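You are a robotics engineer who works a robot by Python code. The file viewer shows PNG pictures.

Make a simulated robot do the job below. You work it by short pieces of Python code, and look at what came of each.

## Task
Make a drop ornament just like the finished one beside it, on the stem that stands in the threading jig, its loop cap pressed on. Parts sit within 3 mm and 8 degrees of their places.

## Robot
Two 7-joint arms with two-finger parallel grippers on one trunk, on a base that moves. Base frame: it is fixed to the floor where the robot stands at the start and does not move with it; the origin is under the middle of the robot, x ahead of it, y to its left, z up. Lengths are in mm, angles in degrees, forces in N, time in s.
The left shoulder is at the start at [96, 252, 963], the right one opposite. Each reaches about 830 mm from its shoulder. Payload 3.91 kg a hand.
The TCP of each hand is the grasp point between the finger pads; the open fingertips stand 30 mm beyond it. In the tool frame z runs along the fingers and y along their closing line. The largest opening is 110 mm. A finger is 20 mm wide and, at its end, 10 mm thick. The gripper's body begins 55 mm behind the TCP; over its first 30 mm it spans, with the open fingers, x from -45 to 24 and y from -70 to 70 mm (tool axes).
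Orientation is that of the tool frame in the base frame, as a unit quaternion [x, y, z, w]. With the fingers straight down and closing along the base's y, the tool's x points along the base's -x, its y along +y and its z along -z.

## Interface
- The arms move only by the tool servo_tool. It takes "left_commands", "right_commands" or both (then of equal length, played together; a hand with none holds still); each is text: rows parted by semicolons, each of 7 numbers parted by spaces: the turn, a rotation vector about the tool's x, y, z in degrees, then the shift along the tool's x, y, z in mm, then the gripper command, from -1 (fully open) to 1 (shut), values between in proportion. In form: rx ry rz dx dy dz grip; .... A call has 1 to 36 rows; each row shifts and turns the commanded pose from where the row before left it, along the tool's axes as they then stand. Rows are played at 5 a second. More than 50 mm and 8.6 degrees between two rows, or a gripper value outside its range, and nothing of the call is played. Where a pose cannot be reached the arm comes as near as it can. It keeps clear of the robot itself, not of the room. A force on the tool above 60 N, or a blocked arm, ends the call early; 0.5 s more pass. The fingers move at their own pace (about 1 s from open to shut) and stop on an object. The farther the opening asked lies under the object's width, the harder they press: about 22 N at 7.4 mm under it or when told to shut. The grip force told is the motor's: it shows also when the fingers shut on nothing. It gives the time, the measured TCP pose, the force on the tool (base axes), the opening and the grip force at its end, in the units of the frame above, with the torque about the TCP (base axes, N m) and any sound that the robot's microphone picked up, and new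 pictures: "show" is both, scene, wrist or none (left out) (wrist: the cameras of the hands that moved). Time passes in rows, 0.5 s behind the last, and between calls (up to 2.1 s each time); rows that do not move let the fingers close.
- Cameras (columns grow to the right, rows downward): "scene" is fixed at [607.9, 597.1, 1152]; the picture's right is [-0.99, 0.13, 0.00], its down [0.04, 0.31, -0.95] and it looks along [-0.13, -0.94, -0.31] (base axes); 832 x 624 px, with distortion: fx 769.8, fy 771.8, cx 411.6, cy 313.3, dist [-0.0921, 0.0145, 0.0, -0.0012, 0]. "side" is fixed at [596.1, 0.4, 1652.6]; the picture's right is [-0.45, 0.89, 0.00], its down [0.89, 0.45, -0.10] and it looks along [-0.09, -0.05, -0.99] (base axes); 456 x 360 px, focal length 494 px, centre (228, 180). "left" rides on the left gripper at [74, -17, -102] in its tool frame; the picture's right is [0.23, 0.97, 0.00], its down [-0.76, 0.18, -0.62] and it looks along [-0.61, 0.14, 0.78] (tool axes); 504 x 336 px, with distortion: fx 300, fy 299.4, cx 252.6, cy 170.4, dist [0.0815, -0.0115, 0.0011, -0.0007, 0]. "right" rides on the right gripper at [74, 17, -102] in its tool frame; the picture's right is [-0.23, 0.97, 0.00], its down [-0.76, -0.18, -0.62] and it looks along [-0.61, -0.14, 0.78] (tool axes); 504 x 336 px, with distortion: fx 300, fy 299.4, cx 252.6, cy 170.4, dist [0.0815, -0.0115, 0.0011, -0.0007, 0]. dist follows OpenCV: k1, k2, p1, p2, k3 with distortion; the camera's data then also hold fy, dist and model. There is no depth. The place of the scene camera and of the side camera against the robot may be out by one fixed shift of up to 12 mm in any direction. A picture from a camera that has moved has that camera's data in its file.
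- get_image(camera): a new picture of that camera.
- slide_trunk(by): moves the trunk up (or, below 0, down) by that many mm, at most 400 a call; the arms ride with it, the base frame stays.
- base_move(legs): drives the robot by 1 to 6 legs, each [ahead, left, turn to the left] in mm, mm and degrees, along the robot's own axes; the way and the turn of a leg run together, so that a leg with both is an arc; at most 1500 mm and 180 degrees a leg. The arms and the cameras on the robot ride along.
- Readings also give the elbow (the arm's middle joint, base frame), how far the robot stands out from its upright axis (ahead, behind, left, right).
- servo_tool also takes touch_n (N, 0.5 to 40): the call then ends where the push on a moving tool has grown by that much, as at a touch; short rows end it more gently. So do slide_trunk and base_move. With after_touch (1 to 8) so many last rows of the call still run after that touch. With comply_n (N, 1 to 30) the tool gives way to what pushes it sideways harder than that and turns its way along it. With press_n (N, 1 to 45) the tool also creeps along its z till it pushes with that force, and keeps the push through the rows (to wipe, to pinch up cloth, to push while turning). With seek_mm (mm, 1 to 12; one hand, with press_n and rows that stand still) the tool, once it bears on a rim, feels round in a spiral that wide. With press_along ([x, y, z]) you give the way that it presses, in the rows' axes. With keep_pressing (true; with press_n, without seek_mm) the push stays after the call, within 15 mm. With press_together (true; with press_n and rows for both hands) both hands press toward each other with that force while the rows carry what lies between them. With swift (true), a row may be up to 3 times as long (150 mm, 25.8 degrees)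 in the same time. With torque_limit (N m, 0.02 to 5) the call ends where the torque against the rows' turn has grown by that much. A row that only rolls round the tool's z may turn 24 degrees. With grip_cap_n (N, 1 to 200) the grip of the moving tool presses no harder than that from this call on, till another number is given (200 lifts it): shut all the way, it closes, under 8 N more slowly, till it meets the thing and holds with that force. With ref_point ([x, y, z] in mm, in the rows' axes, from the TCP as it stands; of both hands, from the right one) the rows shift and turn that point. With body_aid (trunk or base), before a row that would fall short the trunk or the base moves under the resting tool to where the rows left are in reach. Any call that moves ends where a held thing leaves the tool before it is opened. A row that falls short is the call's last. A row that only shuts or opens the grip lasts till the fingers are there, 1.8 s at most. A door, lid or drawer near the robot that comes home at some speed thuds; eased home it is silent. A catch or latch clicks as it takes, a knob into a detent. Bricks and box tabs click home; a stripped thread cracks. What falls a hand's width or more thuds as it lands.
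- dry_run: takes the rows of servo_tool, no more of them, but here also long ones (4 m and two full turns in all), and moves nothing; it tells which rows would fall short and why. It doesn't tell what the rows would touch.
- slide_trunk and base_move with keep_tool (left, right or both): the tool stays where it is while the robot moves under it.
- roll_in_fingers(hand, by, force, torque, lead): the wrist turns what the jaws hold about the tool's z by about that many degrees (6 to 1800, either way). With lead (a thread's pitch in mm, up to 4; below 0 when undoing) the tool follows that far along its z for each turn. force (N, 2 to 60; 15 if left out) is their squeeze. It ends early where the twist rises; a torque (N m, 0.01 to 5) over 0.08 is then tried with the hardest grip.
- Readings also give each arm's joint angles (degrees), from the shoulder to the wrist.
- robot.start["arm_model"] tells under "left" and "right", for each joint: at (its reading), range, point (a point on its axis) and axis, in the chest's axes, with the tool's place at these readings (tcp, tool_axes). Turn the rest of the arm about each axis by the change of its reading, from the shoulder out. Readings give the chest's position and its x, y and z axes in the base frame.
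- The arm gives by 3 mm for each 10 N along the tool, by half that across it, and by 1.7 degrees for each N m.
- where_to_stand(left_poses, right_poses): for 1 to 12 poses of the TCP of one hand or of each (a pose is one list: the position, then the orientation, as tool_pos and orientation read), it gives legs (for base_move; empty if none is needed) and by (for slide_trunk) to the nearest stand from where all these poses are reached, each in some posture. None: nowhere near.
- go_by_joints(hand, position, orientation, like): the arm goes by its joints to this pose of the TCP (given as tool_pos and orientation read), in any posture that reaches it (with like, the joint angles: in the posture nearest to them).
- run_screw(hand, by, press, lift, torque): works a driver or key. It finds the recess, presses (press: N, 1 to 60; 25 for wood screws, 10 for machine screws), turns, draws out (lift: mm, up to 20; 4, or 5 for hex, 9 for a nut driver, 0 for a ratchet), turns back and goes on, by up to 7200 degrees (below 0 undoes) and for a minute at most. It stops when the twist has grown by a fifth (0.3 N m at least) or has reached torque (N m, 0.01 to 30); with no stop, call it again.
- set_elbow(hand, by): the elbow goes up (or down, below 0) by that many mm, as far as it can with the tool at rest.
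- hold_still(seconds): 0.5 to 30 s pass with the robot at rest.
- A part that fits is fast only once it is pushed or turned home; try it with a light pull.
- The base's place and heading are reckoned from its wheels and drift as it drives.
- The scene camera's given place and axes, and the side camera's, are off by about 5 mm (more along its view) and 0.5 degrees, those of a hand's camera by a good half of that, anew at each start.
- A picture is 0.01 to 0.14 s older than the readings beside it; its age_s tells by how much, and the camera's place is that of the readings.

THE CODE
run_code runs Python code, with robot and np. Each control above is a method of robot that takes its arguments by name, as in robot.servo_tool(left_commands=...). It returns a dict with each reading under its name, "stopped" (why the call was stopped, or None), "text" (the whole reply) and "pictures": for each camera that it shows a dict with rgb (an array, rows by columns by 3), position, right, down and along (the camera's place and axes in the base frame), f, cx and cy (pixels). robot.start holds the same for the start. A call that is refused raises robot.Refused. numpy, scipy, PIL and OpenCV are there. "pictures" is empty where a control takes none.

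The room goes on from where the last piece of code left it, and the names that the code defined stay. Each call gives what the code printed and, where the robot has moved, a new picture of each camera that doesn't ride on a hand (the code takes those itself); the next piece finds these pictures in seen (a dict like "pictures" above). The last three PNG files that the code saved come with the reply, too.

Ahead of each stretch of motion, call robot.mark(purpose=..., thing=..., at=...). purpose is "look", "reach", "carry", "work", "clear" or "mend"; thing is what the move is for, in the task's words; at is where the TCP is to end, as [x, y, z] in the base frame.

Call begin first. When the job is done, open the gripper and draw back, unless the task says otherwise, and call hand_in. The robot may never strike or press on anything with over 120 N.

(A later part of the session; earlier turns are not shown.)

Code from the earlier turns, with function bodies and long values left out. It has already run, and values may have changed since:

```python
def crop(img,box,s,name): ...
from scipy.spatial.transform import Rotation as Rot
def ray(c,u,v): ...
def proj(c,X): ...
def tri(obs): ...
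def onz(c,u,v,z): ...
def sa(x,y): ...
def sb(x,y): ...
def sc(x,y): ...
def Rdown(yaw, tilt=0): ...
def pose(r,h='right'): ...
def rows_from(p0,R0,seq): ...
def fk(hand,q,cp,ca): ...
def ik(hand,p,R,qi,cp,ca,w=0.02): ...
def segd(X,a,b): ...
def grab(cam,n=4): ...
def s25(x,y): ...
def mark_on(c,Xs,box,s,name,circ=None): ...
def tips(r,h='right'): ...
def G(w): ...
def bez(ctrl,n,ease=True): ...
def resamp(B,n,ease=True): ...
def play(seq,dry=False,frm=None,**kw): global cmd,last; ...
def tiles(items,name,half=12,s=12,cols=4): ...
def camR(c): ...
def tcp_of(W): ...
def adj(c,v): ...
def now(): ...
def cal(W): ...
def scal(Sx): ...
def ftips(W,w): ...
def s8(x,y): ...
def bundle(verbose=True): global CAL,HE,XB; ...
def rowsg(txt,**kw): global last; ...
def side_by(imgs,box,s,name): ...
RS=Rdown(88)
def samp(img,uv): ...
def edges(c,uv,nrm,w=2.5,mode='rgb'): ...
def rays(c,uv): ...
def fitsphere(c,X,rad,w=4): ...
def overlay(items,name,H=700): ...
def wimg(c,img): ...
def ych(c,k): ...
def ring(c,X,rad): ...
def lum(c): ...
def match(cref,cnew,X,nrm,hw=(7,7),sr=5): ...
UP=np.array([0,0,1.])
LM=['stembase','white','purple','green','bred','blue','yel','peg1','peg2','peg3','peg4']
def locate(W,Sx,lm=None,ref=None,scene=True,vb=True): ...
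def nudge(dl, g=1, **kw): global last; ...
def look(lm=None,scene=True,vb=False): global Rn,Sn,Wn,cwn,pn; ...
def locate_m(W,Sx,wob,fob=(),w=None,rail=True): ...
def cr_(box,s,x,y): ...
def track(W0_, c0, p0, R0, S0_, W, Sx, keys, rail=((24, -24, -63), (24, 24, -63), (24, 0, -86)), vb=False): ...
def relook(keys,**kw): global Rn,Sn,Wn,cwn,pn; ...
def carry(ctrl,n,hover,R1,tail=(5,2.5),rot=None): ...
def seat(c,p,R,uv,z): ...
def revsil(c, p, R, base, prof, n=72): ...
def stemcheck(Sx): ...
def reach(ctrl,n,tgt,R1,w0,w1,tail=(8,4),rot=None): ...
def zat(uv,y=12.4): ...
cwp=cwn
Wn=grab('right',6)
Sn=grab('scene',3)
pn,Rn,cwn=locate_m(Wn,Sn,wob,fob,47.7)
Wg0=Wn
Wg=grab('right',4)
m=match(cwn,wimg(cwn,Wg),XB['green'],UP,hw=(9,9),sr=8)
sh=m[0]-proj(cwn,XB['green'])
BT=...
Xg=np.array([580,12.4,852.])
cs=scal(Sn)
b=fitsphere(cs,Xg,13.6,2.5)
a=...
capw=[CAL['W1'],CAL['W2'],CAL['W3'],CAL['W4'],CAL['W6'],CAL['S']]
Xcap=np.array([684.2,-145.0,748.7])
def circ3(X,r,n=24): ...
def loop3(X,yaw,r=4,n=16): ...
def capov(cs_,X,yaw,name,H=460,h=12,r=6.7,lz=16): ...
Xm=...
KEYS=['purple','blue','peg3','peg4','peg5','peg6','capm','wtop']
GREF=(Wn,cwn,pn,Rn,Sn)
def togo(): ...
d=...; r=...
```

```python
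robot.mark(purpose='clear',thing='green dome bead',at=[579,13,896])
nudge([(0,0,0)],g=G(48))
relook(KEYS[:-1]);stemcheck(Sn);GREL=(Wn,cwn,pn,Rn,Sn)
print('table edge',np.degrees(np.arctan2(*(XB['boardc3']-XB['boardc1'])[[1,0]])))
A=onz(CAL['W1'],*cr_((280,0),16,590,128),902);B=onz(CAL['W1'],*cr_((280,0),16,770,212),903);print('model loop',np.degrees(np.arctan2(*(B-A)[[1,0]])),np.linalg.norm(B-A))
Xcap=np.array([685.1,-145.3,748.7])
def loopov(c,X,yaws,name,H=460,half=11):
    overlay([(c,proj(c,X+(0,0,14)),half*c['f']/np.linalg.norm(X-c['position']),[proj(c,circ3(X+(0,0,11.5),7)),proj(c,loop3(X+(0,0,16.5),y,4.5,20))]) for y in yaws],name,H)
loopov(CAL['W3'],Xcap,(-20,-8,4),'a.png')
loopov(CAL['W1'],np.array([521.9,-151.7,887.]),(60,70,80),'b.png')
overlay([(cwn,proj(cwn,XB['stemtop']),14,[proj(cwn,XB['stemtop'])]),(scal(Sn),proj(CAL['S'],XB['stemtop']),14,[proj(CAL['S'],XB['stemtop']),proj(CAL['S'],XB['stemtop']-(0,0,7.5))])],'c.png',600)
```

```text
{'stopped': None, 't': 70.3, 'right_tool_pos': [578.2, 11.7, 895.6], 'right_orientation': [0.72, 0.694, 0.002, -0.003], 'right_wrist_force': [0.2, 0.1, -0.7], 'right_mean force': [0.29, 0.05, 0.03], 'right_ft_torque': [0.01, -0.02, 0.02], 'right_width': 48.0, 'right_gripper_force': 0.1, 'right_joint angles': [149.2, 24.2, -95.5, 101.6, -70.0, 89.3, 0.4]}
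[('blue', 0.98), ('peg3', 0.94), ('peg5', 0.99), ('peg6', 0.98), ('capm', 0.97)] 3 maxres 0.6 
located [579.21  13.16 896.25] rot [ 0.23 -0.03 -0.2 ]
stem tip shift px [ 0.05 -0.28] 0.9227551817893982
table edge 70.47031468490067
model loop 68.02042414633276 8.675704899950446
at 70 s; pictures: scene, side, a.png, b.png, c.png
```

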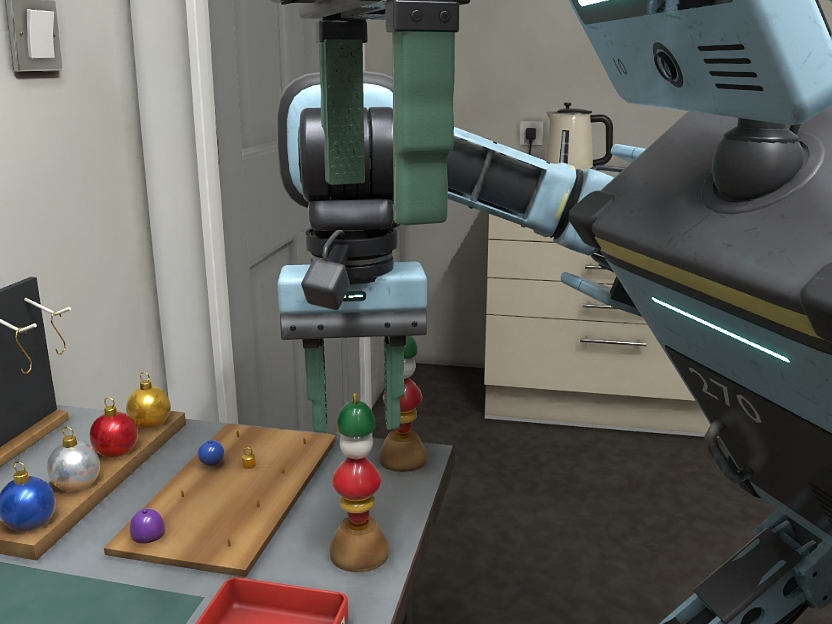

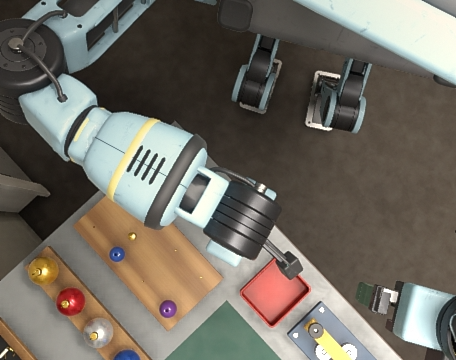

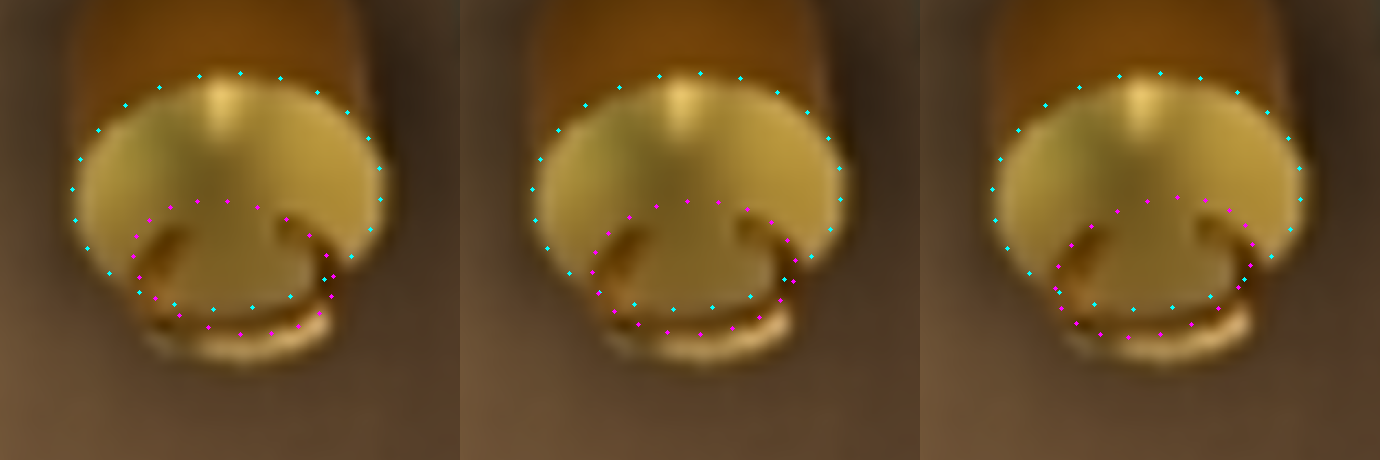

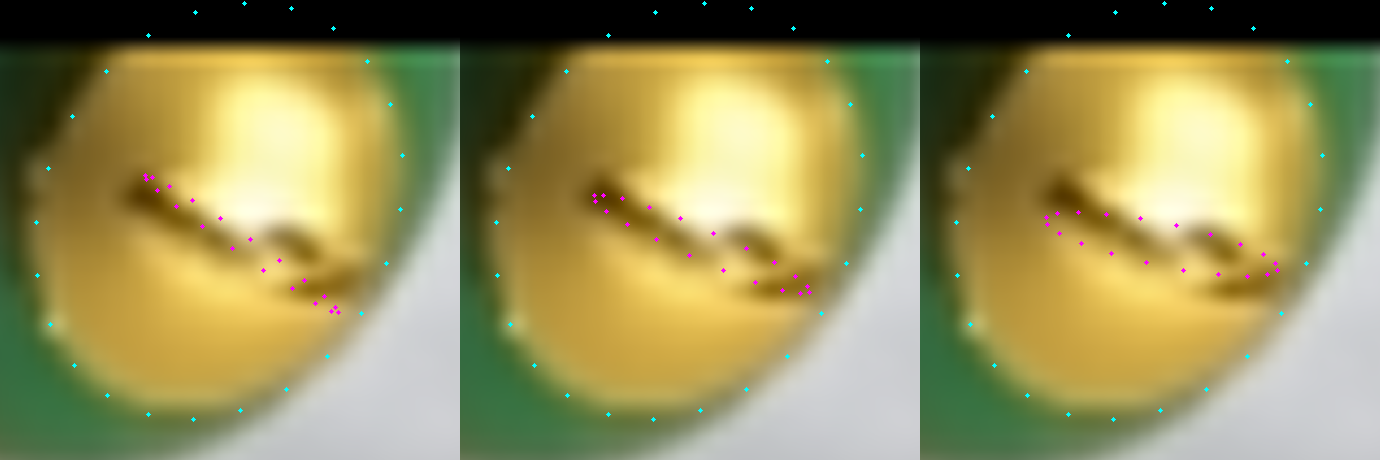

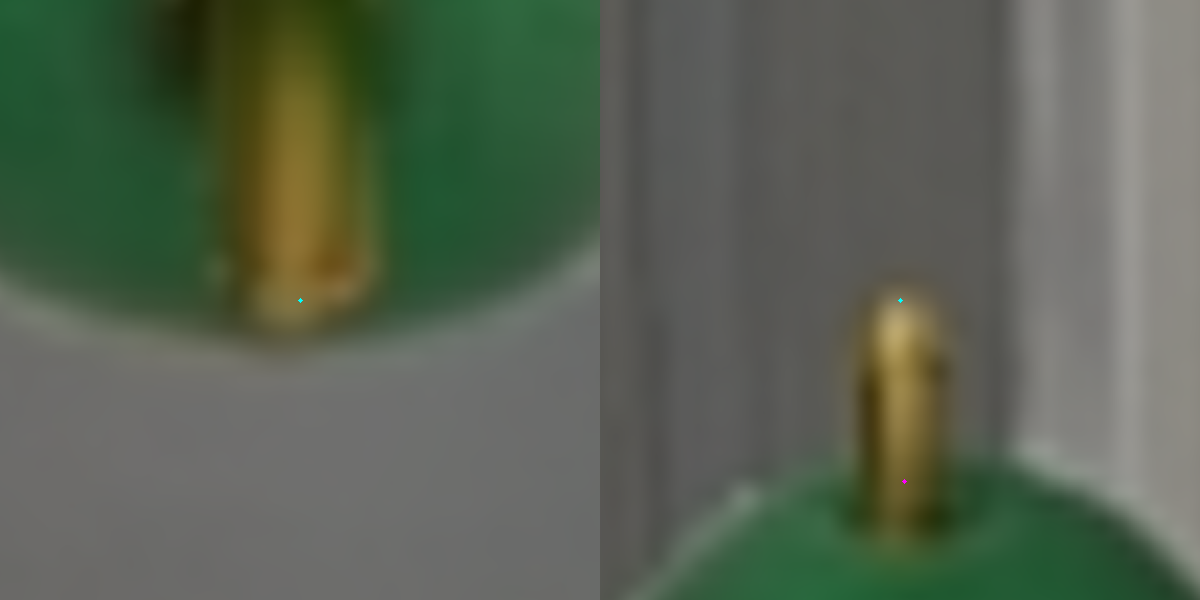

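```python
R18=Rdown(18)
robot.mark(purpose='reach',thing='loop cap',at=[685,-145,781])
seq=reach([pn+(-5,-55,40),(620,-100,930),(690,-146,900),(685,-145,870)],11,(685.1,-145.3,793),R18,48,32,rot=(2,11))
print(np.array([s[0] for s in seq]))
play(seq,frm=(pn,Rn),dry=True)
play(seq,frm=(pn,Rn))
Wn=grab('right',6);Sn=grab('scene',3);stemcheck(Sn)
mark_on(cal(Wn),list(XB.values()),(0,0,504,336),2.5,'a.png')
mark_on(scal(Sn),list(XB.values())+ftips(Wn,32),(195,410,305,500),8,'b.png')
crop(Sn['rgb'],(315,305,440,580),4,'c.png')
```

```text
[[ 578.99    2.33  903.4 ]
 [ 581.77  -15.62  912.31]
 [ 590.52  -39.    919.07]
 [ 605.87  -64.64  920.78]
 [ 625.91  -89.71  916.48]
 [ 647.81 -112.29  905.91]
 [ 667.85 -130.41  888.2 ]
 [ 680.63 -141.15  863.57]
 [ 684.65 -144.63  838.26]
 [ 685.11 -145.23  817.99]
 [ 685.1  -145.3   805.  ]
 [ 685.1  -145.3   797.  ]
 [ 685.1  -145.3   793.  ]]
every row is in reach
t 73.4 stopped None pos [ 686.3 -145.1  790.9] err [ 1.2  0.2 -2.1] rot err [0.06 0.36 0.19]
{'right_orientation': [0.987, 0.158, -0.003, -0.001], 'right_wrist_force': [-0.4, 0.2, 0.1], 'right_ft_torque': [-0.01, 0.01, 0.0], 'right_width': 31.7, 'right_gripper_force': 0.0, 'right_joint angles': [143.5, 43.9, -108.7, 97.3, -79.3, 81.2, 44.4], 'right_elbow': [520.4, -401.7, 1021.0], "right joints allow a turn about the tool's z of": [130.0, -210.0], 'robot x, y, heading': [86.1, -21.6, 12.1], 'chest position': [162.6, -5.4, 975.6]}
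stem tip shift px [-0.04 -0.02] 0.9690385460853577
at 73 s; pictures: scene, side, a.png, b.png, c.png
```

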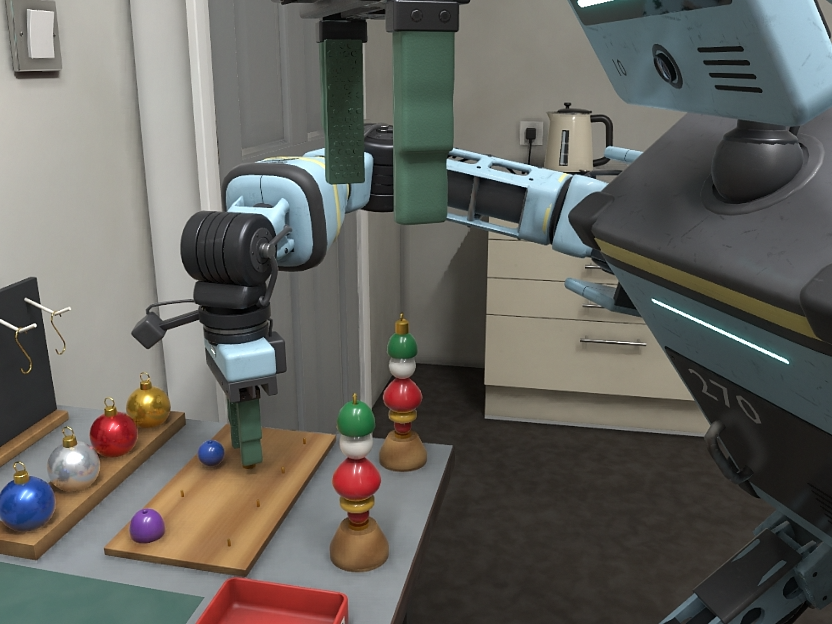

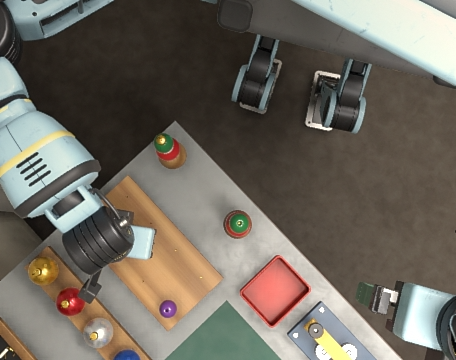

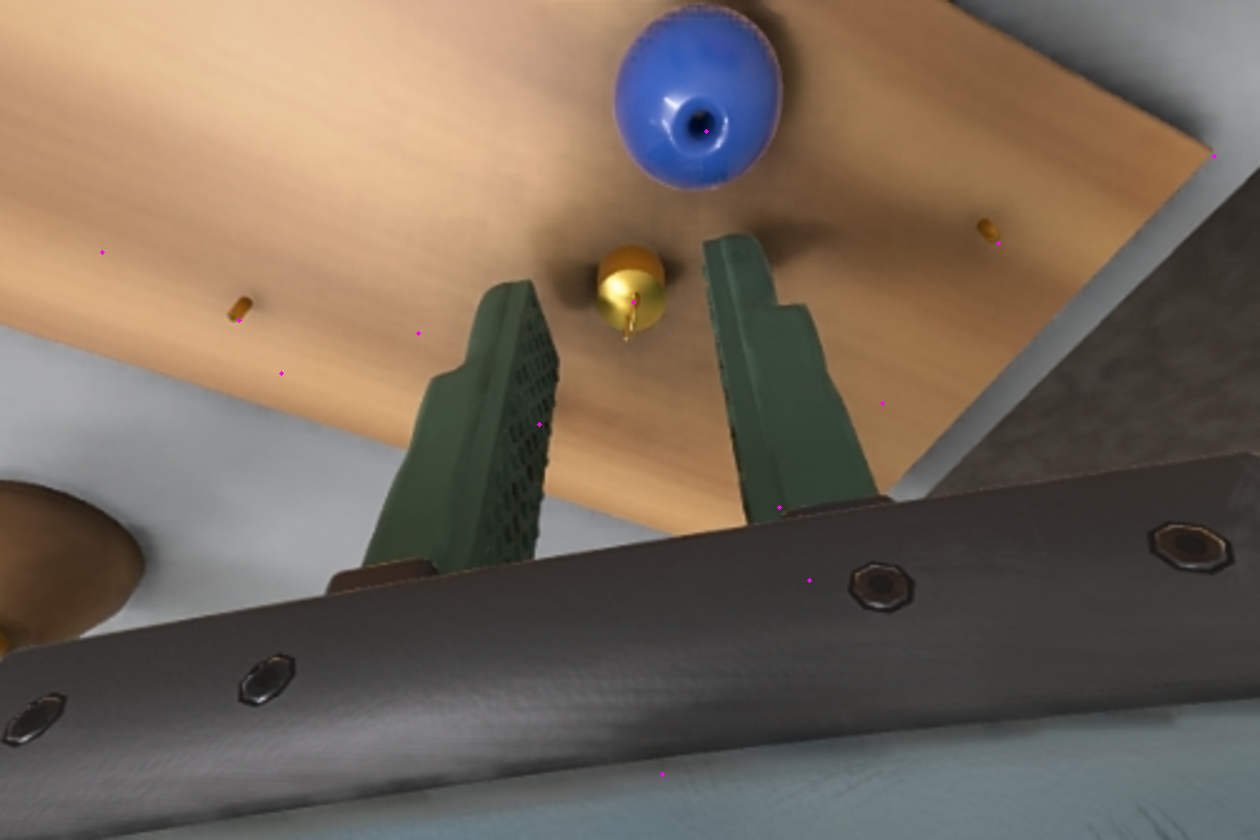

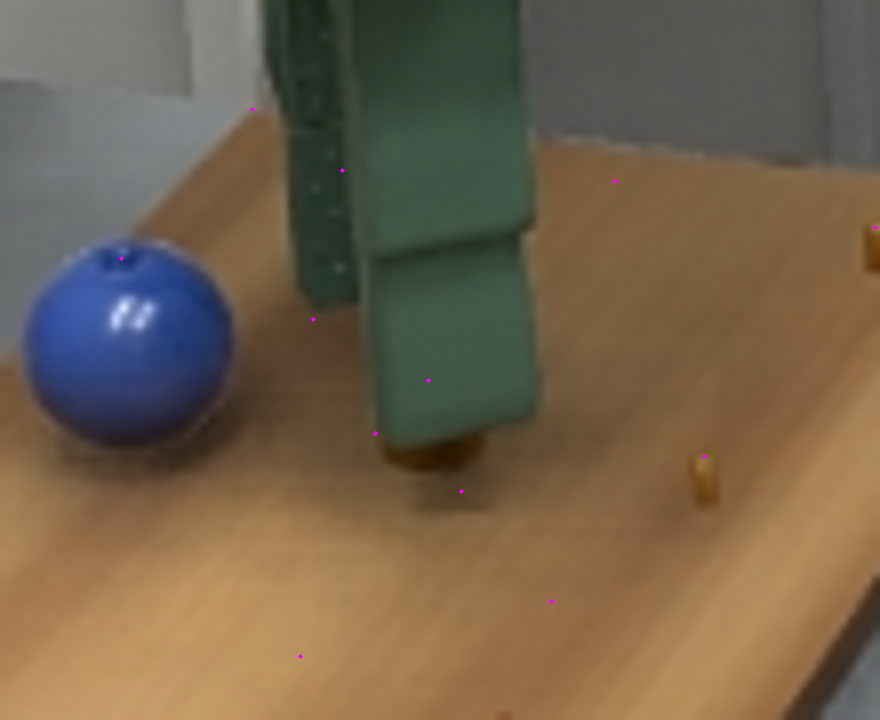

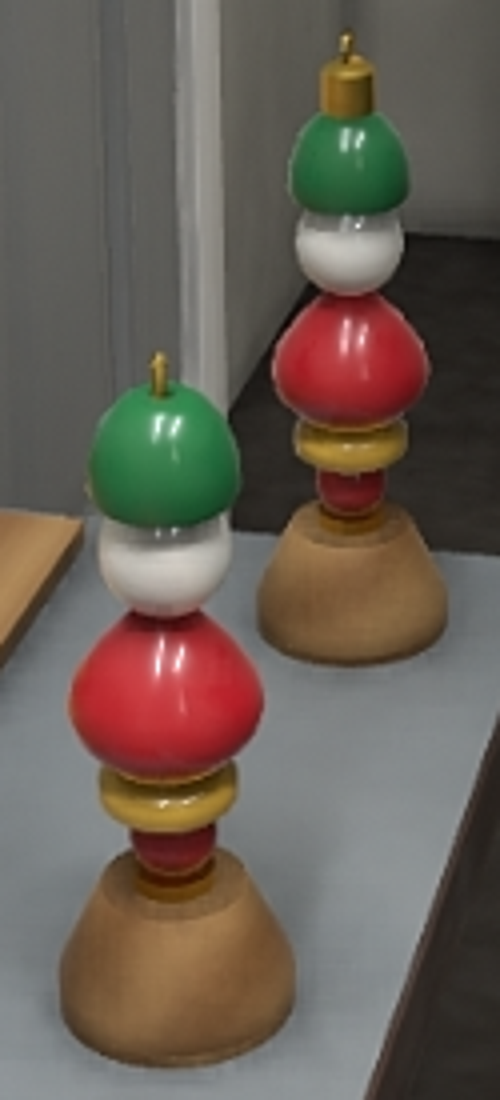

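```python
wob={'blue':s25(701,125),'peg3':s25(235,317),'peg2':s25(994,237),'boardc4':s25(1214,151)}
fob=[(1,cr_((195,410),8,317,308))]
pn,Rn,cwn=locate_m(Wn,Sn,wob,fob,31.7,rail=False)
print(Rn.inv().apply(Xcap-pn),Xcap-pn)
loopov(cwn,Xcap,(-9,-1,7),'a.png',half=14)
```

```text
0 [ 0.2  0.2  0.  -0.6  0.9  1.1 -2.5 -0.4  0.7  1.9  0.8  0.8  0.2 -0.2
 -0.4  0.4] 
located [ 685.51 -144.56  792.78] [ -0.21   0.17 -69.92]
[-0.42  0.59 44.08] [ -0.41  -0.74 -44.08]
at 73 s; pictures: a.png
```

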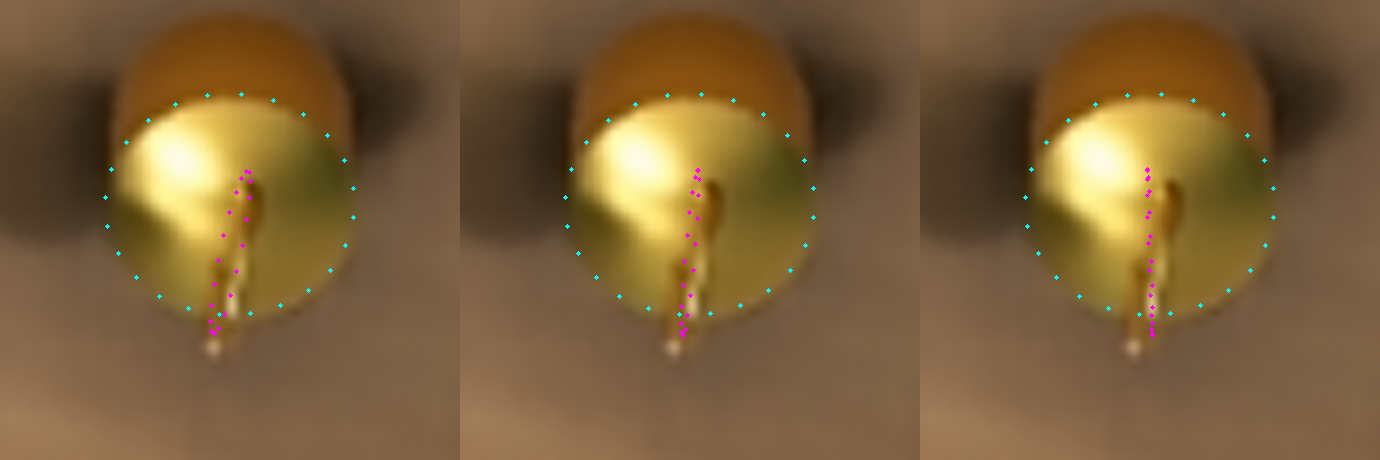

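```python
Xcap=np.array([685.05,-145.6,748.7])
d=np.array([Xcap[0],Xcap[1],781.0])-pn
seq=[(pn+d*np.array([a,a,b]),Rot.from_euler('z',-8*c,degrees=True)*Rn,G(32)) for a,b,c in[(.5,.35,.45),(.85,.7,.9),(.85,.9,1),(.85,1,1)]]
play(seq,frm=(pn,Rn),touch_n=3)
relook(['blue','peg2','peg3','boardc4','capm'],rail=())
print(Rn.inv().apply(Xcap-pn))
capov([cwn],Xcap,-9,'a.png',H=700,h=11.5,r=7,lz=17)
mark_on(scal(Sn),[pn+Rn.apply([sx*9.7,sy,29.8]) for sx in(-1,1) for sy in(-26,-16.8,16.8)],(195,410,305,500),8,'b.png')
crop(Wn['rgb'],(150,40,350,200),6,'c.png')
```

```text
t 74.5 stopped None pos [ 683.8 -147.   779.6] err [-1.32 -1.56 -1.4 ] rot err [0.23 0.11 0.01]
{'right_orientation': [0.996, 0.088, -0.003, -0.002], 'right_wrist_force': [-0.9, -0.6, 0.1], 'right_ft_torque': [-0.01, 0.02, -0.03], 'right_width': 31.7, 'right_gripper_force': 0.0, 'right_joint angles': [142.5, 44.2, -109.4, 97.9, -80.3, 79.9, 52.9], 'right_elbow': [523.2, -402.9, 1018.9], "right joints allow a turn about the tool's z of": [120.0, -220.0], 'robot x, y, heading': [86.1, -21.6, 12.1], 'chest position': [162.6, -5.4, 975.6]}
[('blue', 0.98), ('peg2', 0.9), ('peg3', 0.94), ('capm', 0.92)] 0 maxres 3.8 
located [ 683.88 -145.28  780.59] rot [ -0.09   0.52 -78.08]
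[ 1.31  0.68 31.88]
at 75 s; pictures: scene, side, a.png, b.png, c.png
```

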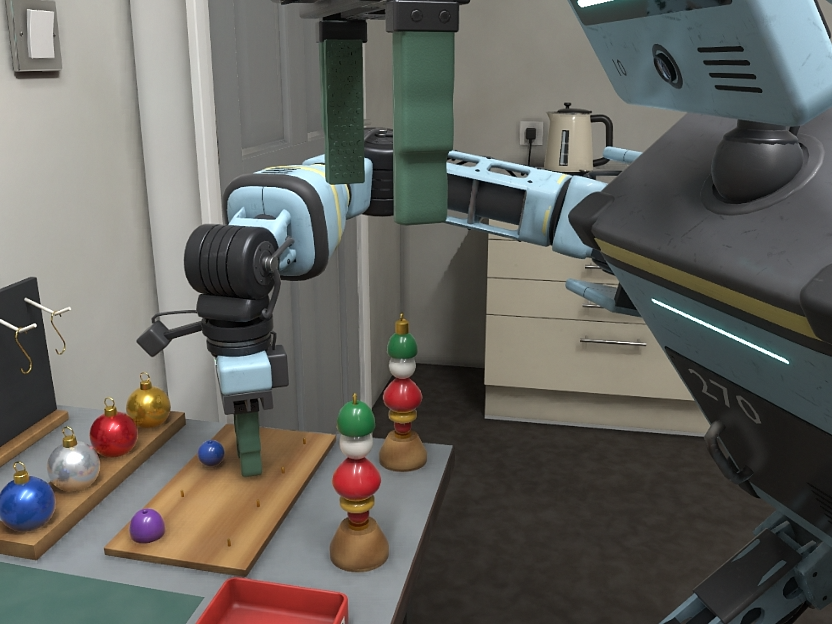

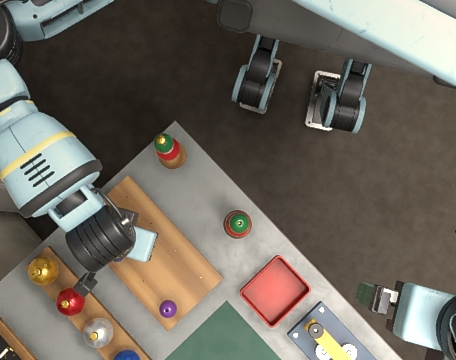

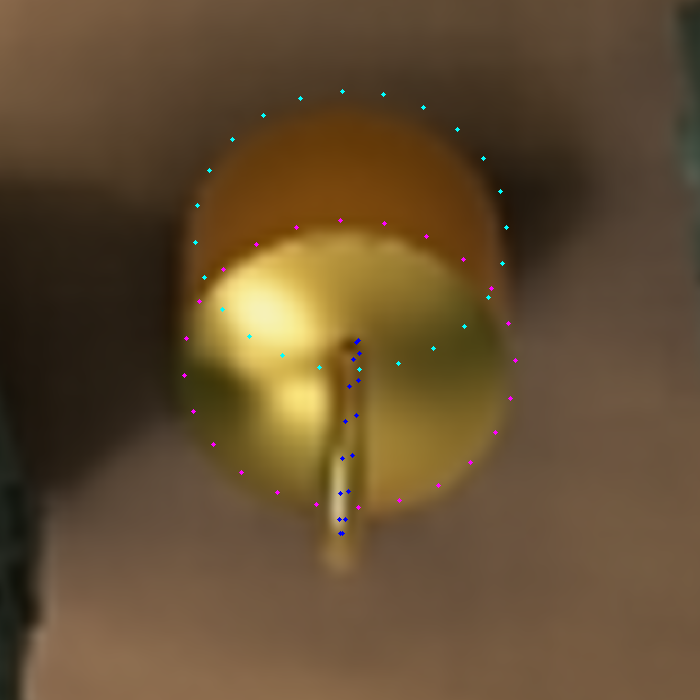

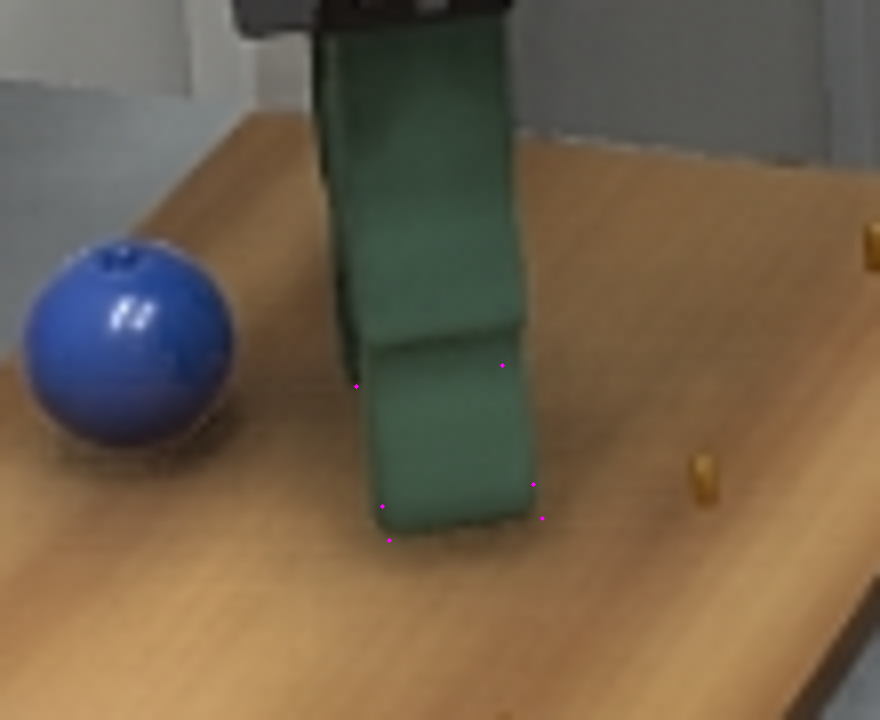

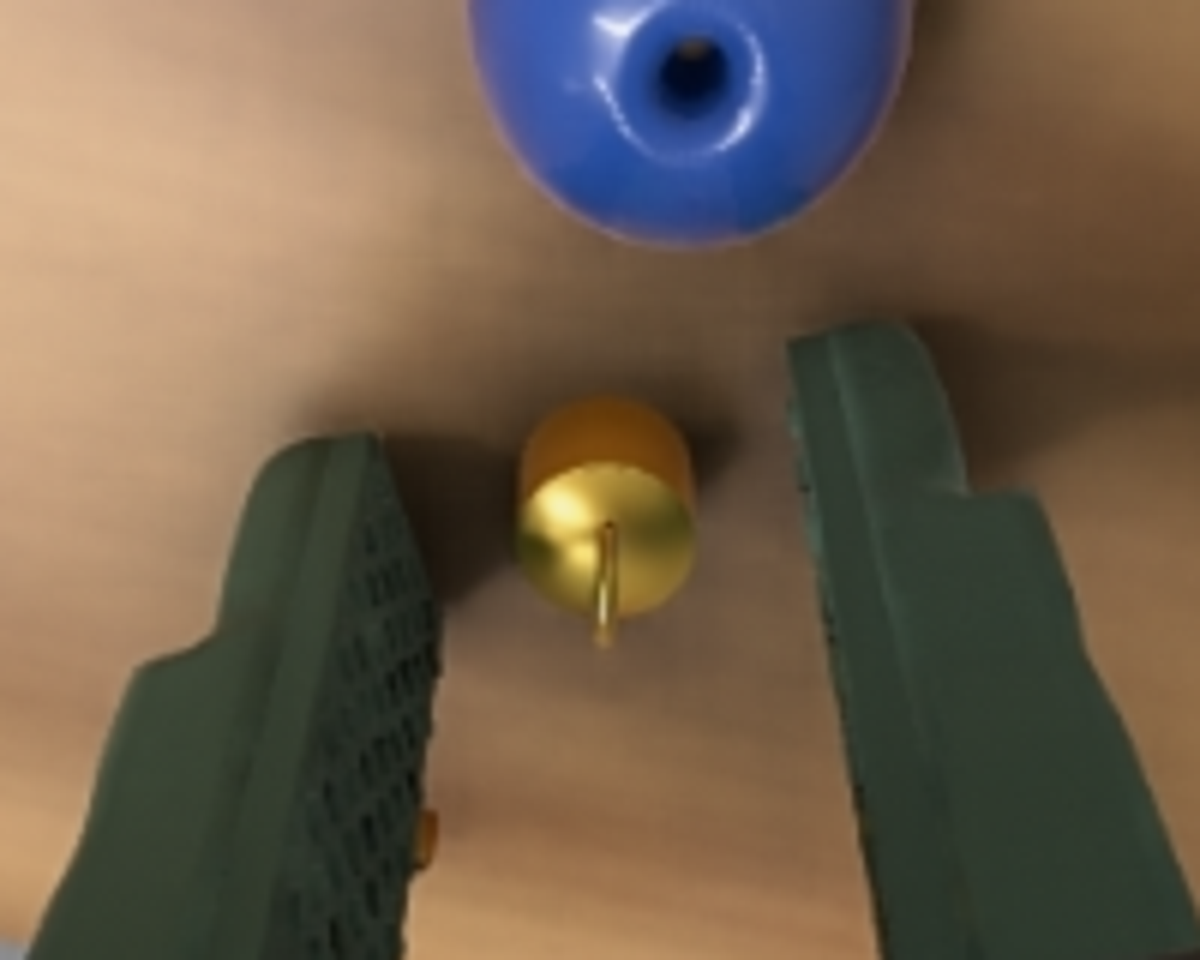

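```python
Wg0=Wn;Sg0=Sn;pg=(pn,Rn)
r=nudge([(0,0,0)],g=1,grip_cap_n=200)
Wg=grab('right',4)
m=match(cwn,wimg(cwn,Wg),Xcap+(0,0,11.5),UP,hw=(12,14),sr=8);sh=m[0]-proj(cwn,Xcap+(0,0,11.5));print('shift',sh,m[1])
if 11<r['right_width']<15.5 and np.abs(sh).max()<3:
    robot.mark(purpose='carry',thing='loop cap',at=[580,12,927])
    seq=carry([pn+(0,0,100),(680,-100,960),(608,-15,975)],11,(579.5,11.7,944),RS,rot=(1,11));print(np.array([s[0] for s in seq]))
    play(seq,frm=(pn,Rn))
    BT=np.array([.7,0,32])
    Wn,cwn,pn,Rn,Sn=GREF
    KEYS=['purple','blue','peg3','peg4','peg5','peg6']
    relook(KEYS);togo();stemcheck(Sn)
    Xb=pn+Rn.apply(BT)
    overlay([(c,proj(c,Xb-(0,0,2)),h,[proj(c,circ3(Xb,7)),proj(c,circ3(Xb+(0,0,11.5),7)),proj(c,loop3(Xb+(0,0,17.5),70,4.5)),proj(c,XB['stemtop'])]) for c,h in[(cwn,40),(scal(Sn),36)]],'b.png',760)
side_by([Wg0,Wg,Wn],(215,90,290,160),6,'a.png')
```

```text
{'stopped': None, 't': 75.3, 'right_tool_pos': [683.8, -147.0, 779.6], 'right_orientation': [0.996, 0.088, -0.003, -0.002], 'right_wrist_force': [-0.3, 0.3, -0.3], 'right_mean force': [-0.18, -0.06, -0.2], 'right_ft_torque': [0.02, -0.02, 0.01], 'right_width': 13.0, 'right_gripper_force': 21.7, 'right_joint angles': [142.5, 44.2, -109.4, 97.9, -80.3, 79.9, 52.9]}
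shift [ 2.87 -3.24] 0.6616452932357788
at 75 s; pictures: scene, side, a.png
```

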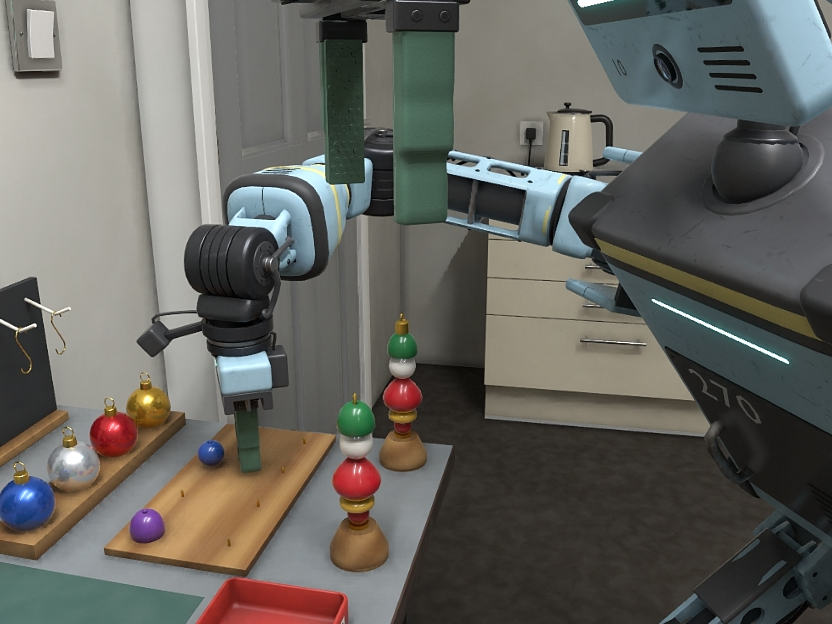

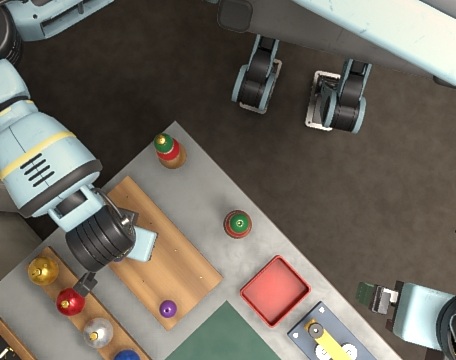

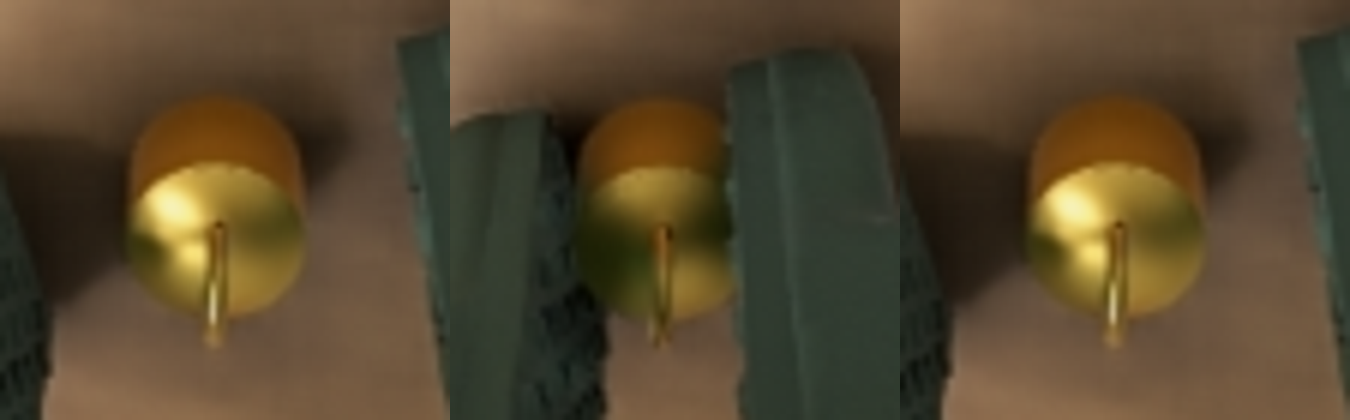

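```python
robot.mark(purpose='carry',thing='loop cap',at=[580,12,927])
seq=carry([pn+(0,0,100),(680,-100,960),(608,-15,975)],11,(579.5,11.7,944),RS,rot=(1,11));print(np.array([s[0] for s in seq]))
play(seq,frm=(pn,Rn))
BT=np.array([.6,0,32])
Wn,cwn,pn,Rn,Sn=GREF
KEYS=['purple','blue','peg3','peg4','peg5','peg6']
relook(KEYS);togo();stemcheck(Sn)
def capview():
    Xb=pn+Rn.apply(BT)
    overlay([(c,proj(c,Xb-(0,0,2)),h,[proj(c,circ3(Xb,7)),proj(c,circ3(Xb+(0,0,11.5),7)),proj(c,loop3(Xb+(0,0,17.5),70,4.5)),proj(c,XB['stemtop'])]) for c,h in[(cwn,36),(scal(Sn),34)]],'b.png',760)
capview()
side_by([Wg0,Wg,Wn],(215,70,290,160),6,'a.png')
```

```text
[[ 683.84 -144.93  794.85]
 [ 683.47 -142.9   817.03]
 [ 682.03 -137.42  844.96]
 [ 678.18 -126.7   875.85]
 [ 670.29 -109.6   906.02]
 [ 657.48  -86.81  931.38]
 [ 640.53  -61.02  949.02]
 [ 621.68  -35.7   958.31]
 [ 603.6   -13.82  960.31]
 [ 588.8     2.44  956.99]
 [ 579.5    11.7   951.5 ]
 [ 579.5    11.7   946.5 ]
 [ 579.5    11.7   944.  ]]
t 78.2 stopped None pos [577.9  11.7 941.1] err [-1.6  0.  -2.9] rot err [-0.09 -0.24  0.22]
{'right_orientation': [0.718, 0.696, 0.001, 0.002], 'right_wrist_force': [-0.5, 0.1, -0.9], 'right_ft_torque': [0.0, 0.03, 0.01], 'right_width': 13.0, 'right_gripper_force': 22.0, 'right_joint angles': [152.2, 23.4, -91.5, 97.9, -66.8, 95.1, -0.9], 'right_elbow': [535.3, -293.0, 1092.6], "right joints allow a turn about the tool's z of": [180.0, -170.0], 'robot x, y, heading': [86.1, -21.6, 12.1], 'chest position': [162.7, -5.3, 975.5]}
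[('purple', 0.99), ('blue', 0.98), ('peg3', 0.93), ('peg4', 0.95), ('peg5', 0.96), ('peg6', 0.98)] 3 maxres 1.8 
located [579.11  12.79 943.48] rot [-0.14 -0.22  0.03]
to go [  0.84  -1.   -16.33]
stem tip shift px [-0.11 -0.09] 0.9716575145721436
at 78 s; pictures: scene, side, b.png, a.png
```

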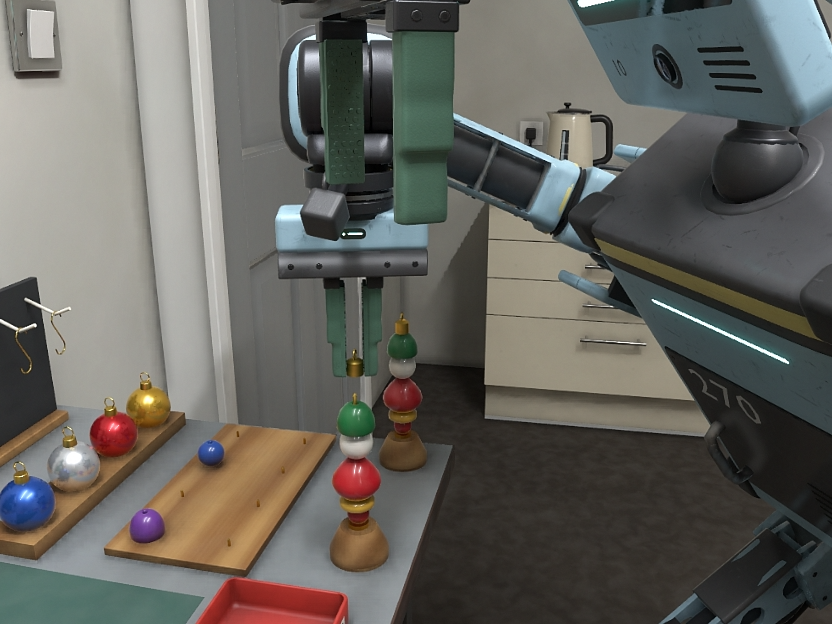

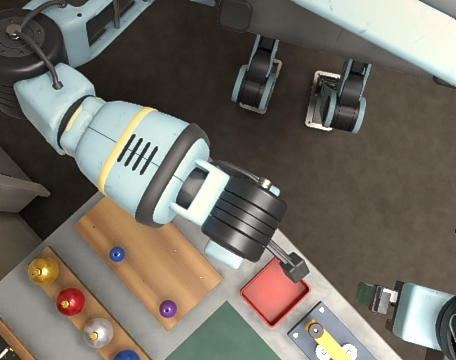

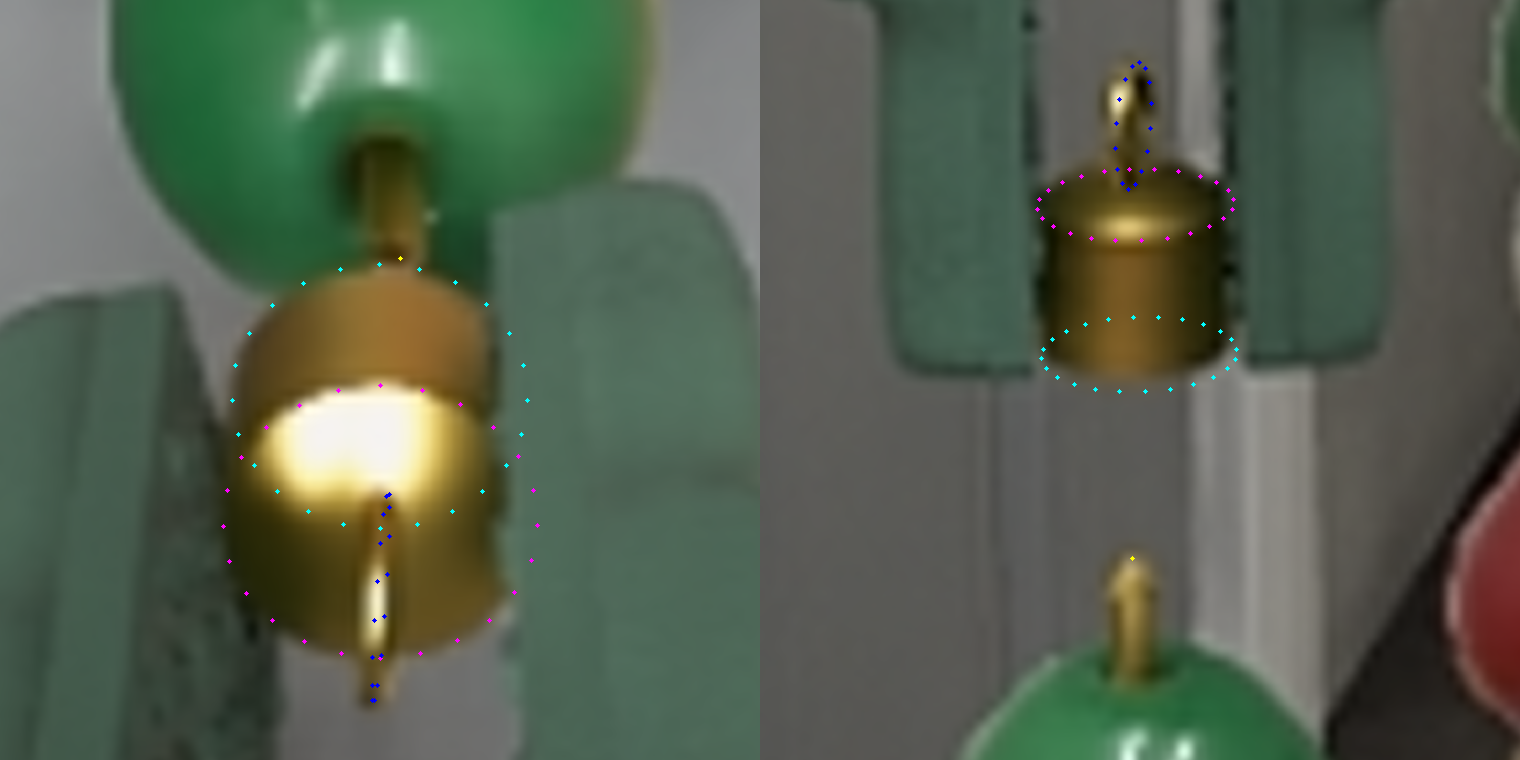

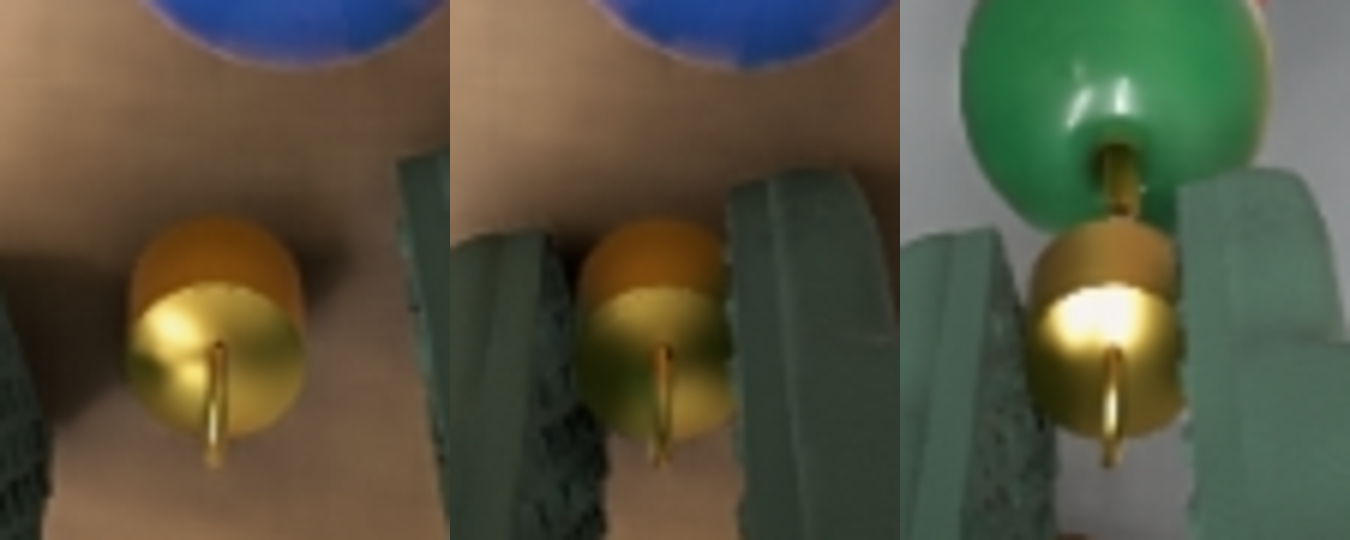

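```python
BT=np.array([.65,0.1,31.4])
nudge([(.4,-.55,-5),(.15,-.2,-5),(0,0,-3),(0,0,-1.3)])
relook(KEYS);d=togo();capview()
```

```text
{'stopped': None, 't': 79.5, 'right_tool_pos': [579.7, 10.7, 926.1], 'right_orientation': [0.719, 0.695, 0.001, 0.002], 'right_wrist_force': [0.2, 0.4, 0.4], 'right_ft_torque': [0.0, 0.0, 0.0], 'right_width': 13.0, 'right_gripper_force': 22.0, 'right_joint angles': [151.5, 24.0, -93.1, 99.3, -67.7, 93.1, -0.8]}
[('blue', 0.97), ('peg3', 0.94), ('peg4', 0.96), ('peg5', 0.97), ('peg6', 0.98)] 3 maxres 0.8 
located [580.63  10.31 928.57] rot [-0.14 -0.24 -0.01]
to go [-0.8   1.42 -2.02]
at 79 s; pictures: scene, side, b.png
```

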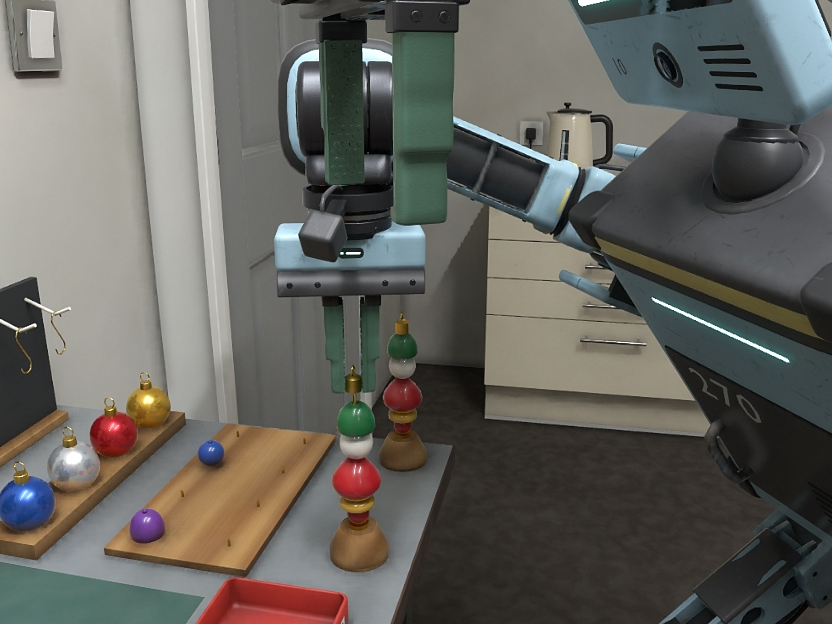

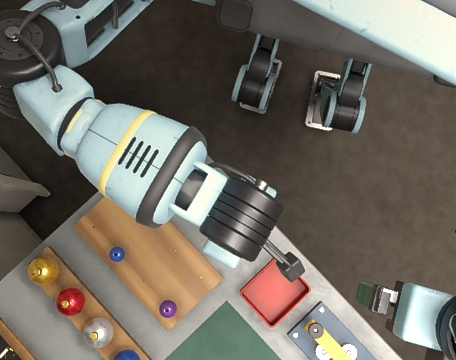

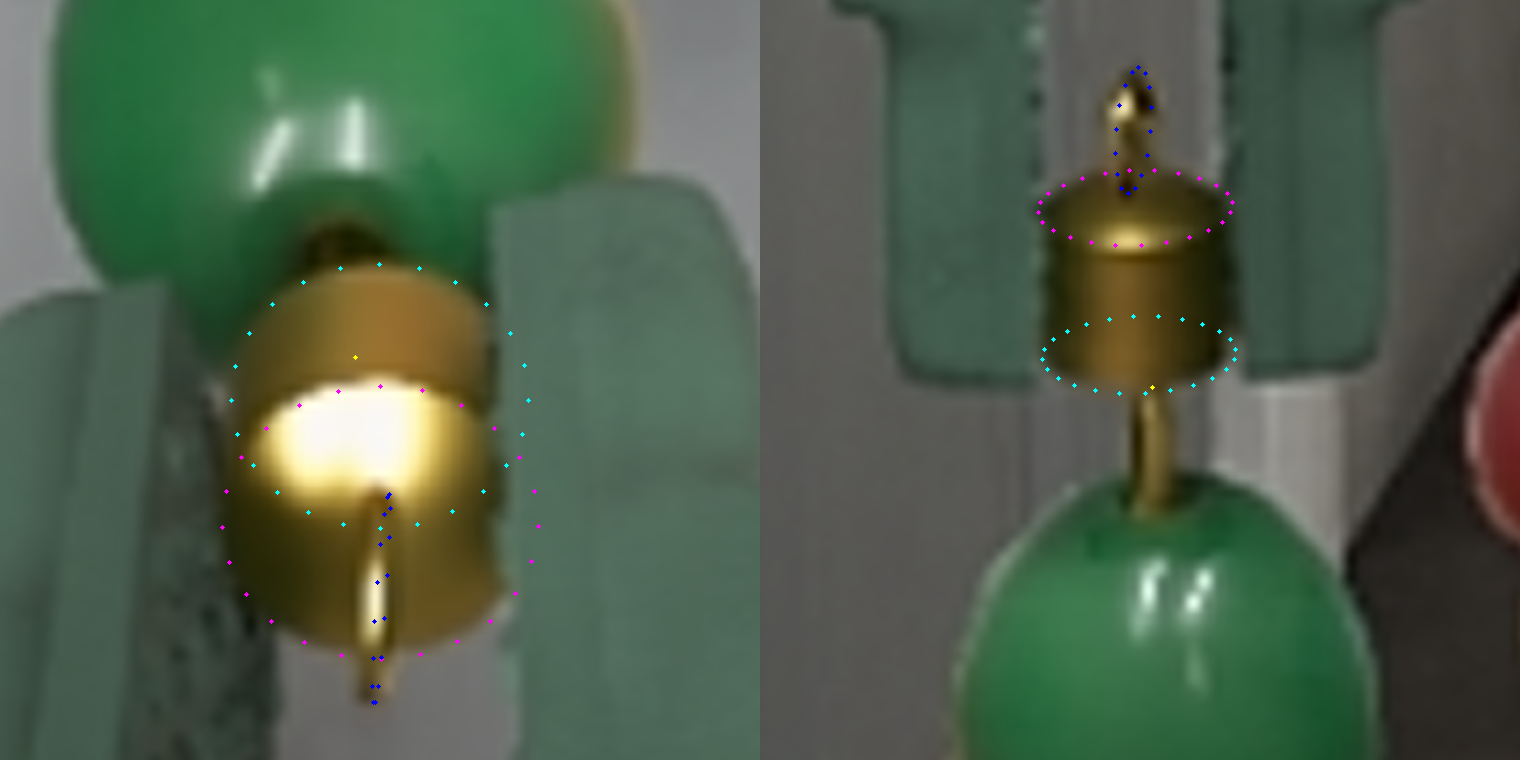

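```python
BT=np.array([.8,0.15,31.5])
nudge([(-.65,.95,-.6)])
relook(KEYS);d=togo();capview()
```

```text
{'stopped': None, 't': 79.9, 'right_tool_pos': [577.7, 12.2, 927.7], 'right_orientation': [0.719, 0.695, 0.001, 0.002], 'right_wrist_force': [0.1, 0.4, -0.1], 'right_ft_torque': [-0.03, 0.02, 0.01], 'right_width': 13.0, 'right_gripper_force': 21.6, 'right_joint angles': [151.5, 23.8, -93.1, 99.3, -67.7, 93.1, -0.6]}
[('blue', 0.98), ('peg3', 0.96), ('peg4', 0.98), ('peg5', 0.95), ('peg6', 0.98)] 3 maxres 1.0 
located [579.88  11.52 928.2 ] rot [-0.16 -0.19 -0.01]
to go [-0.07  0.07 -1.55]
at 80 s; pictures: scene, side, b.png
```

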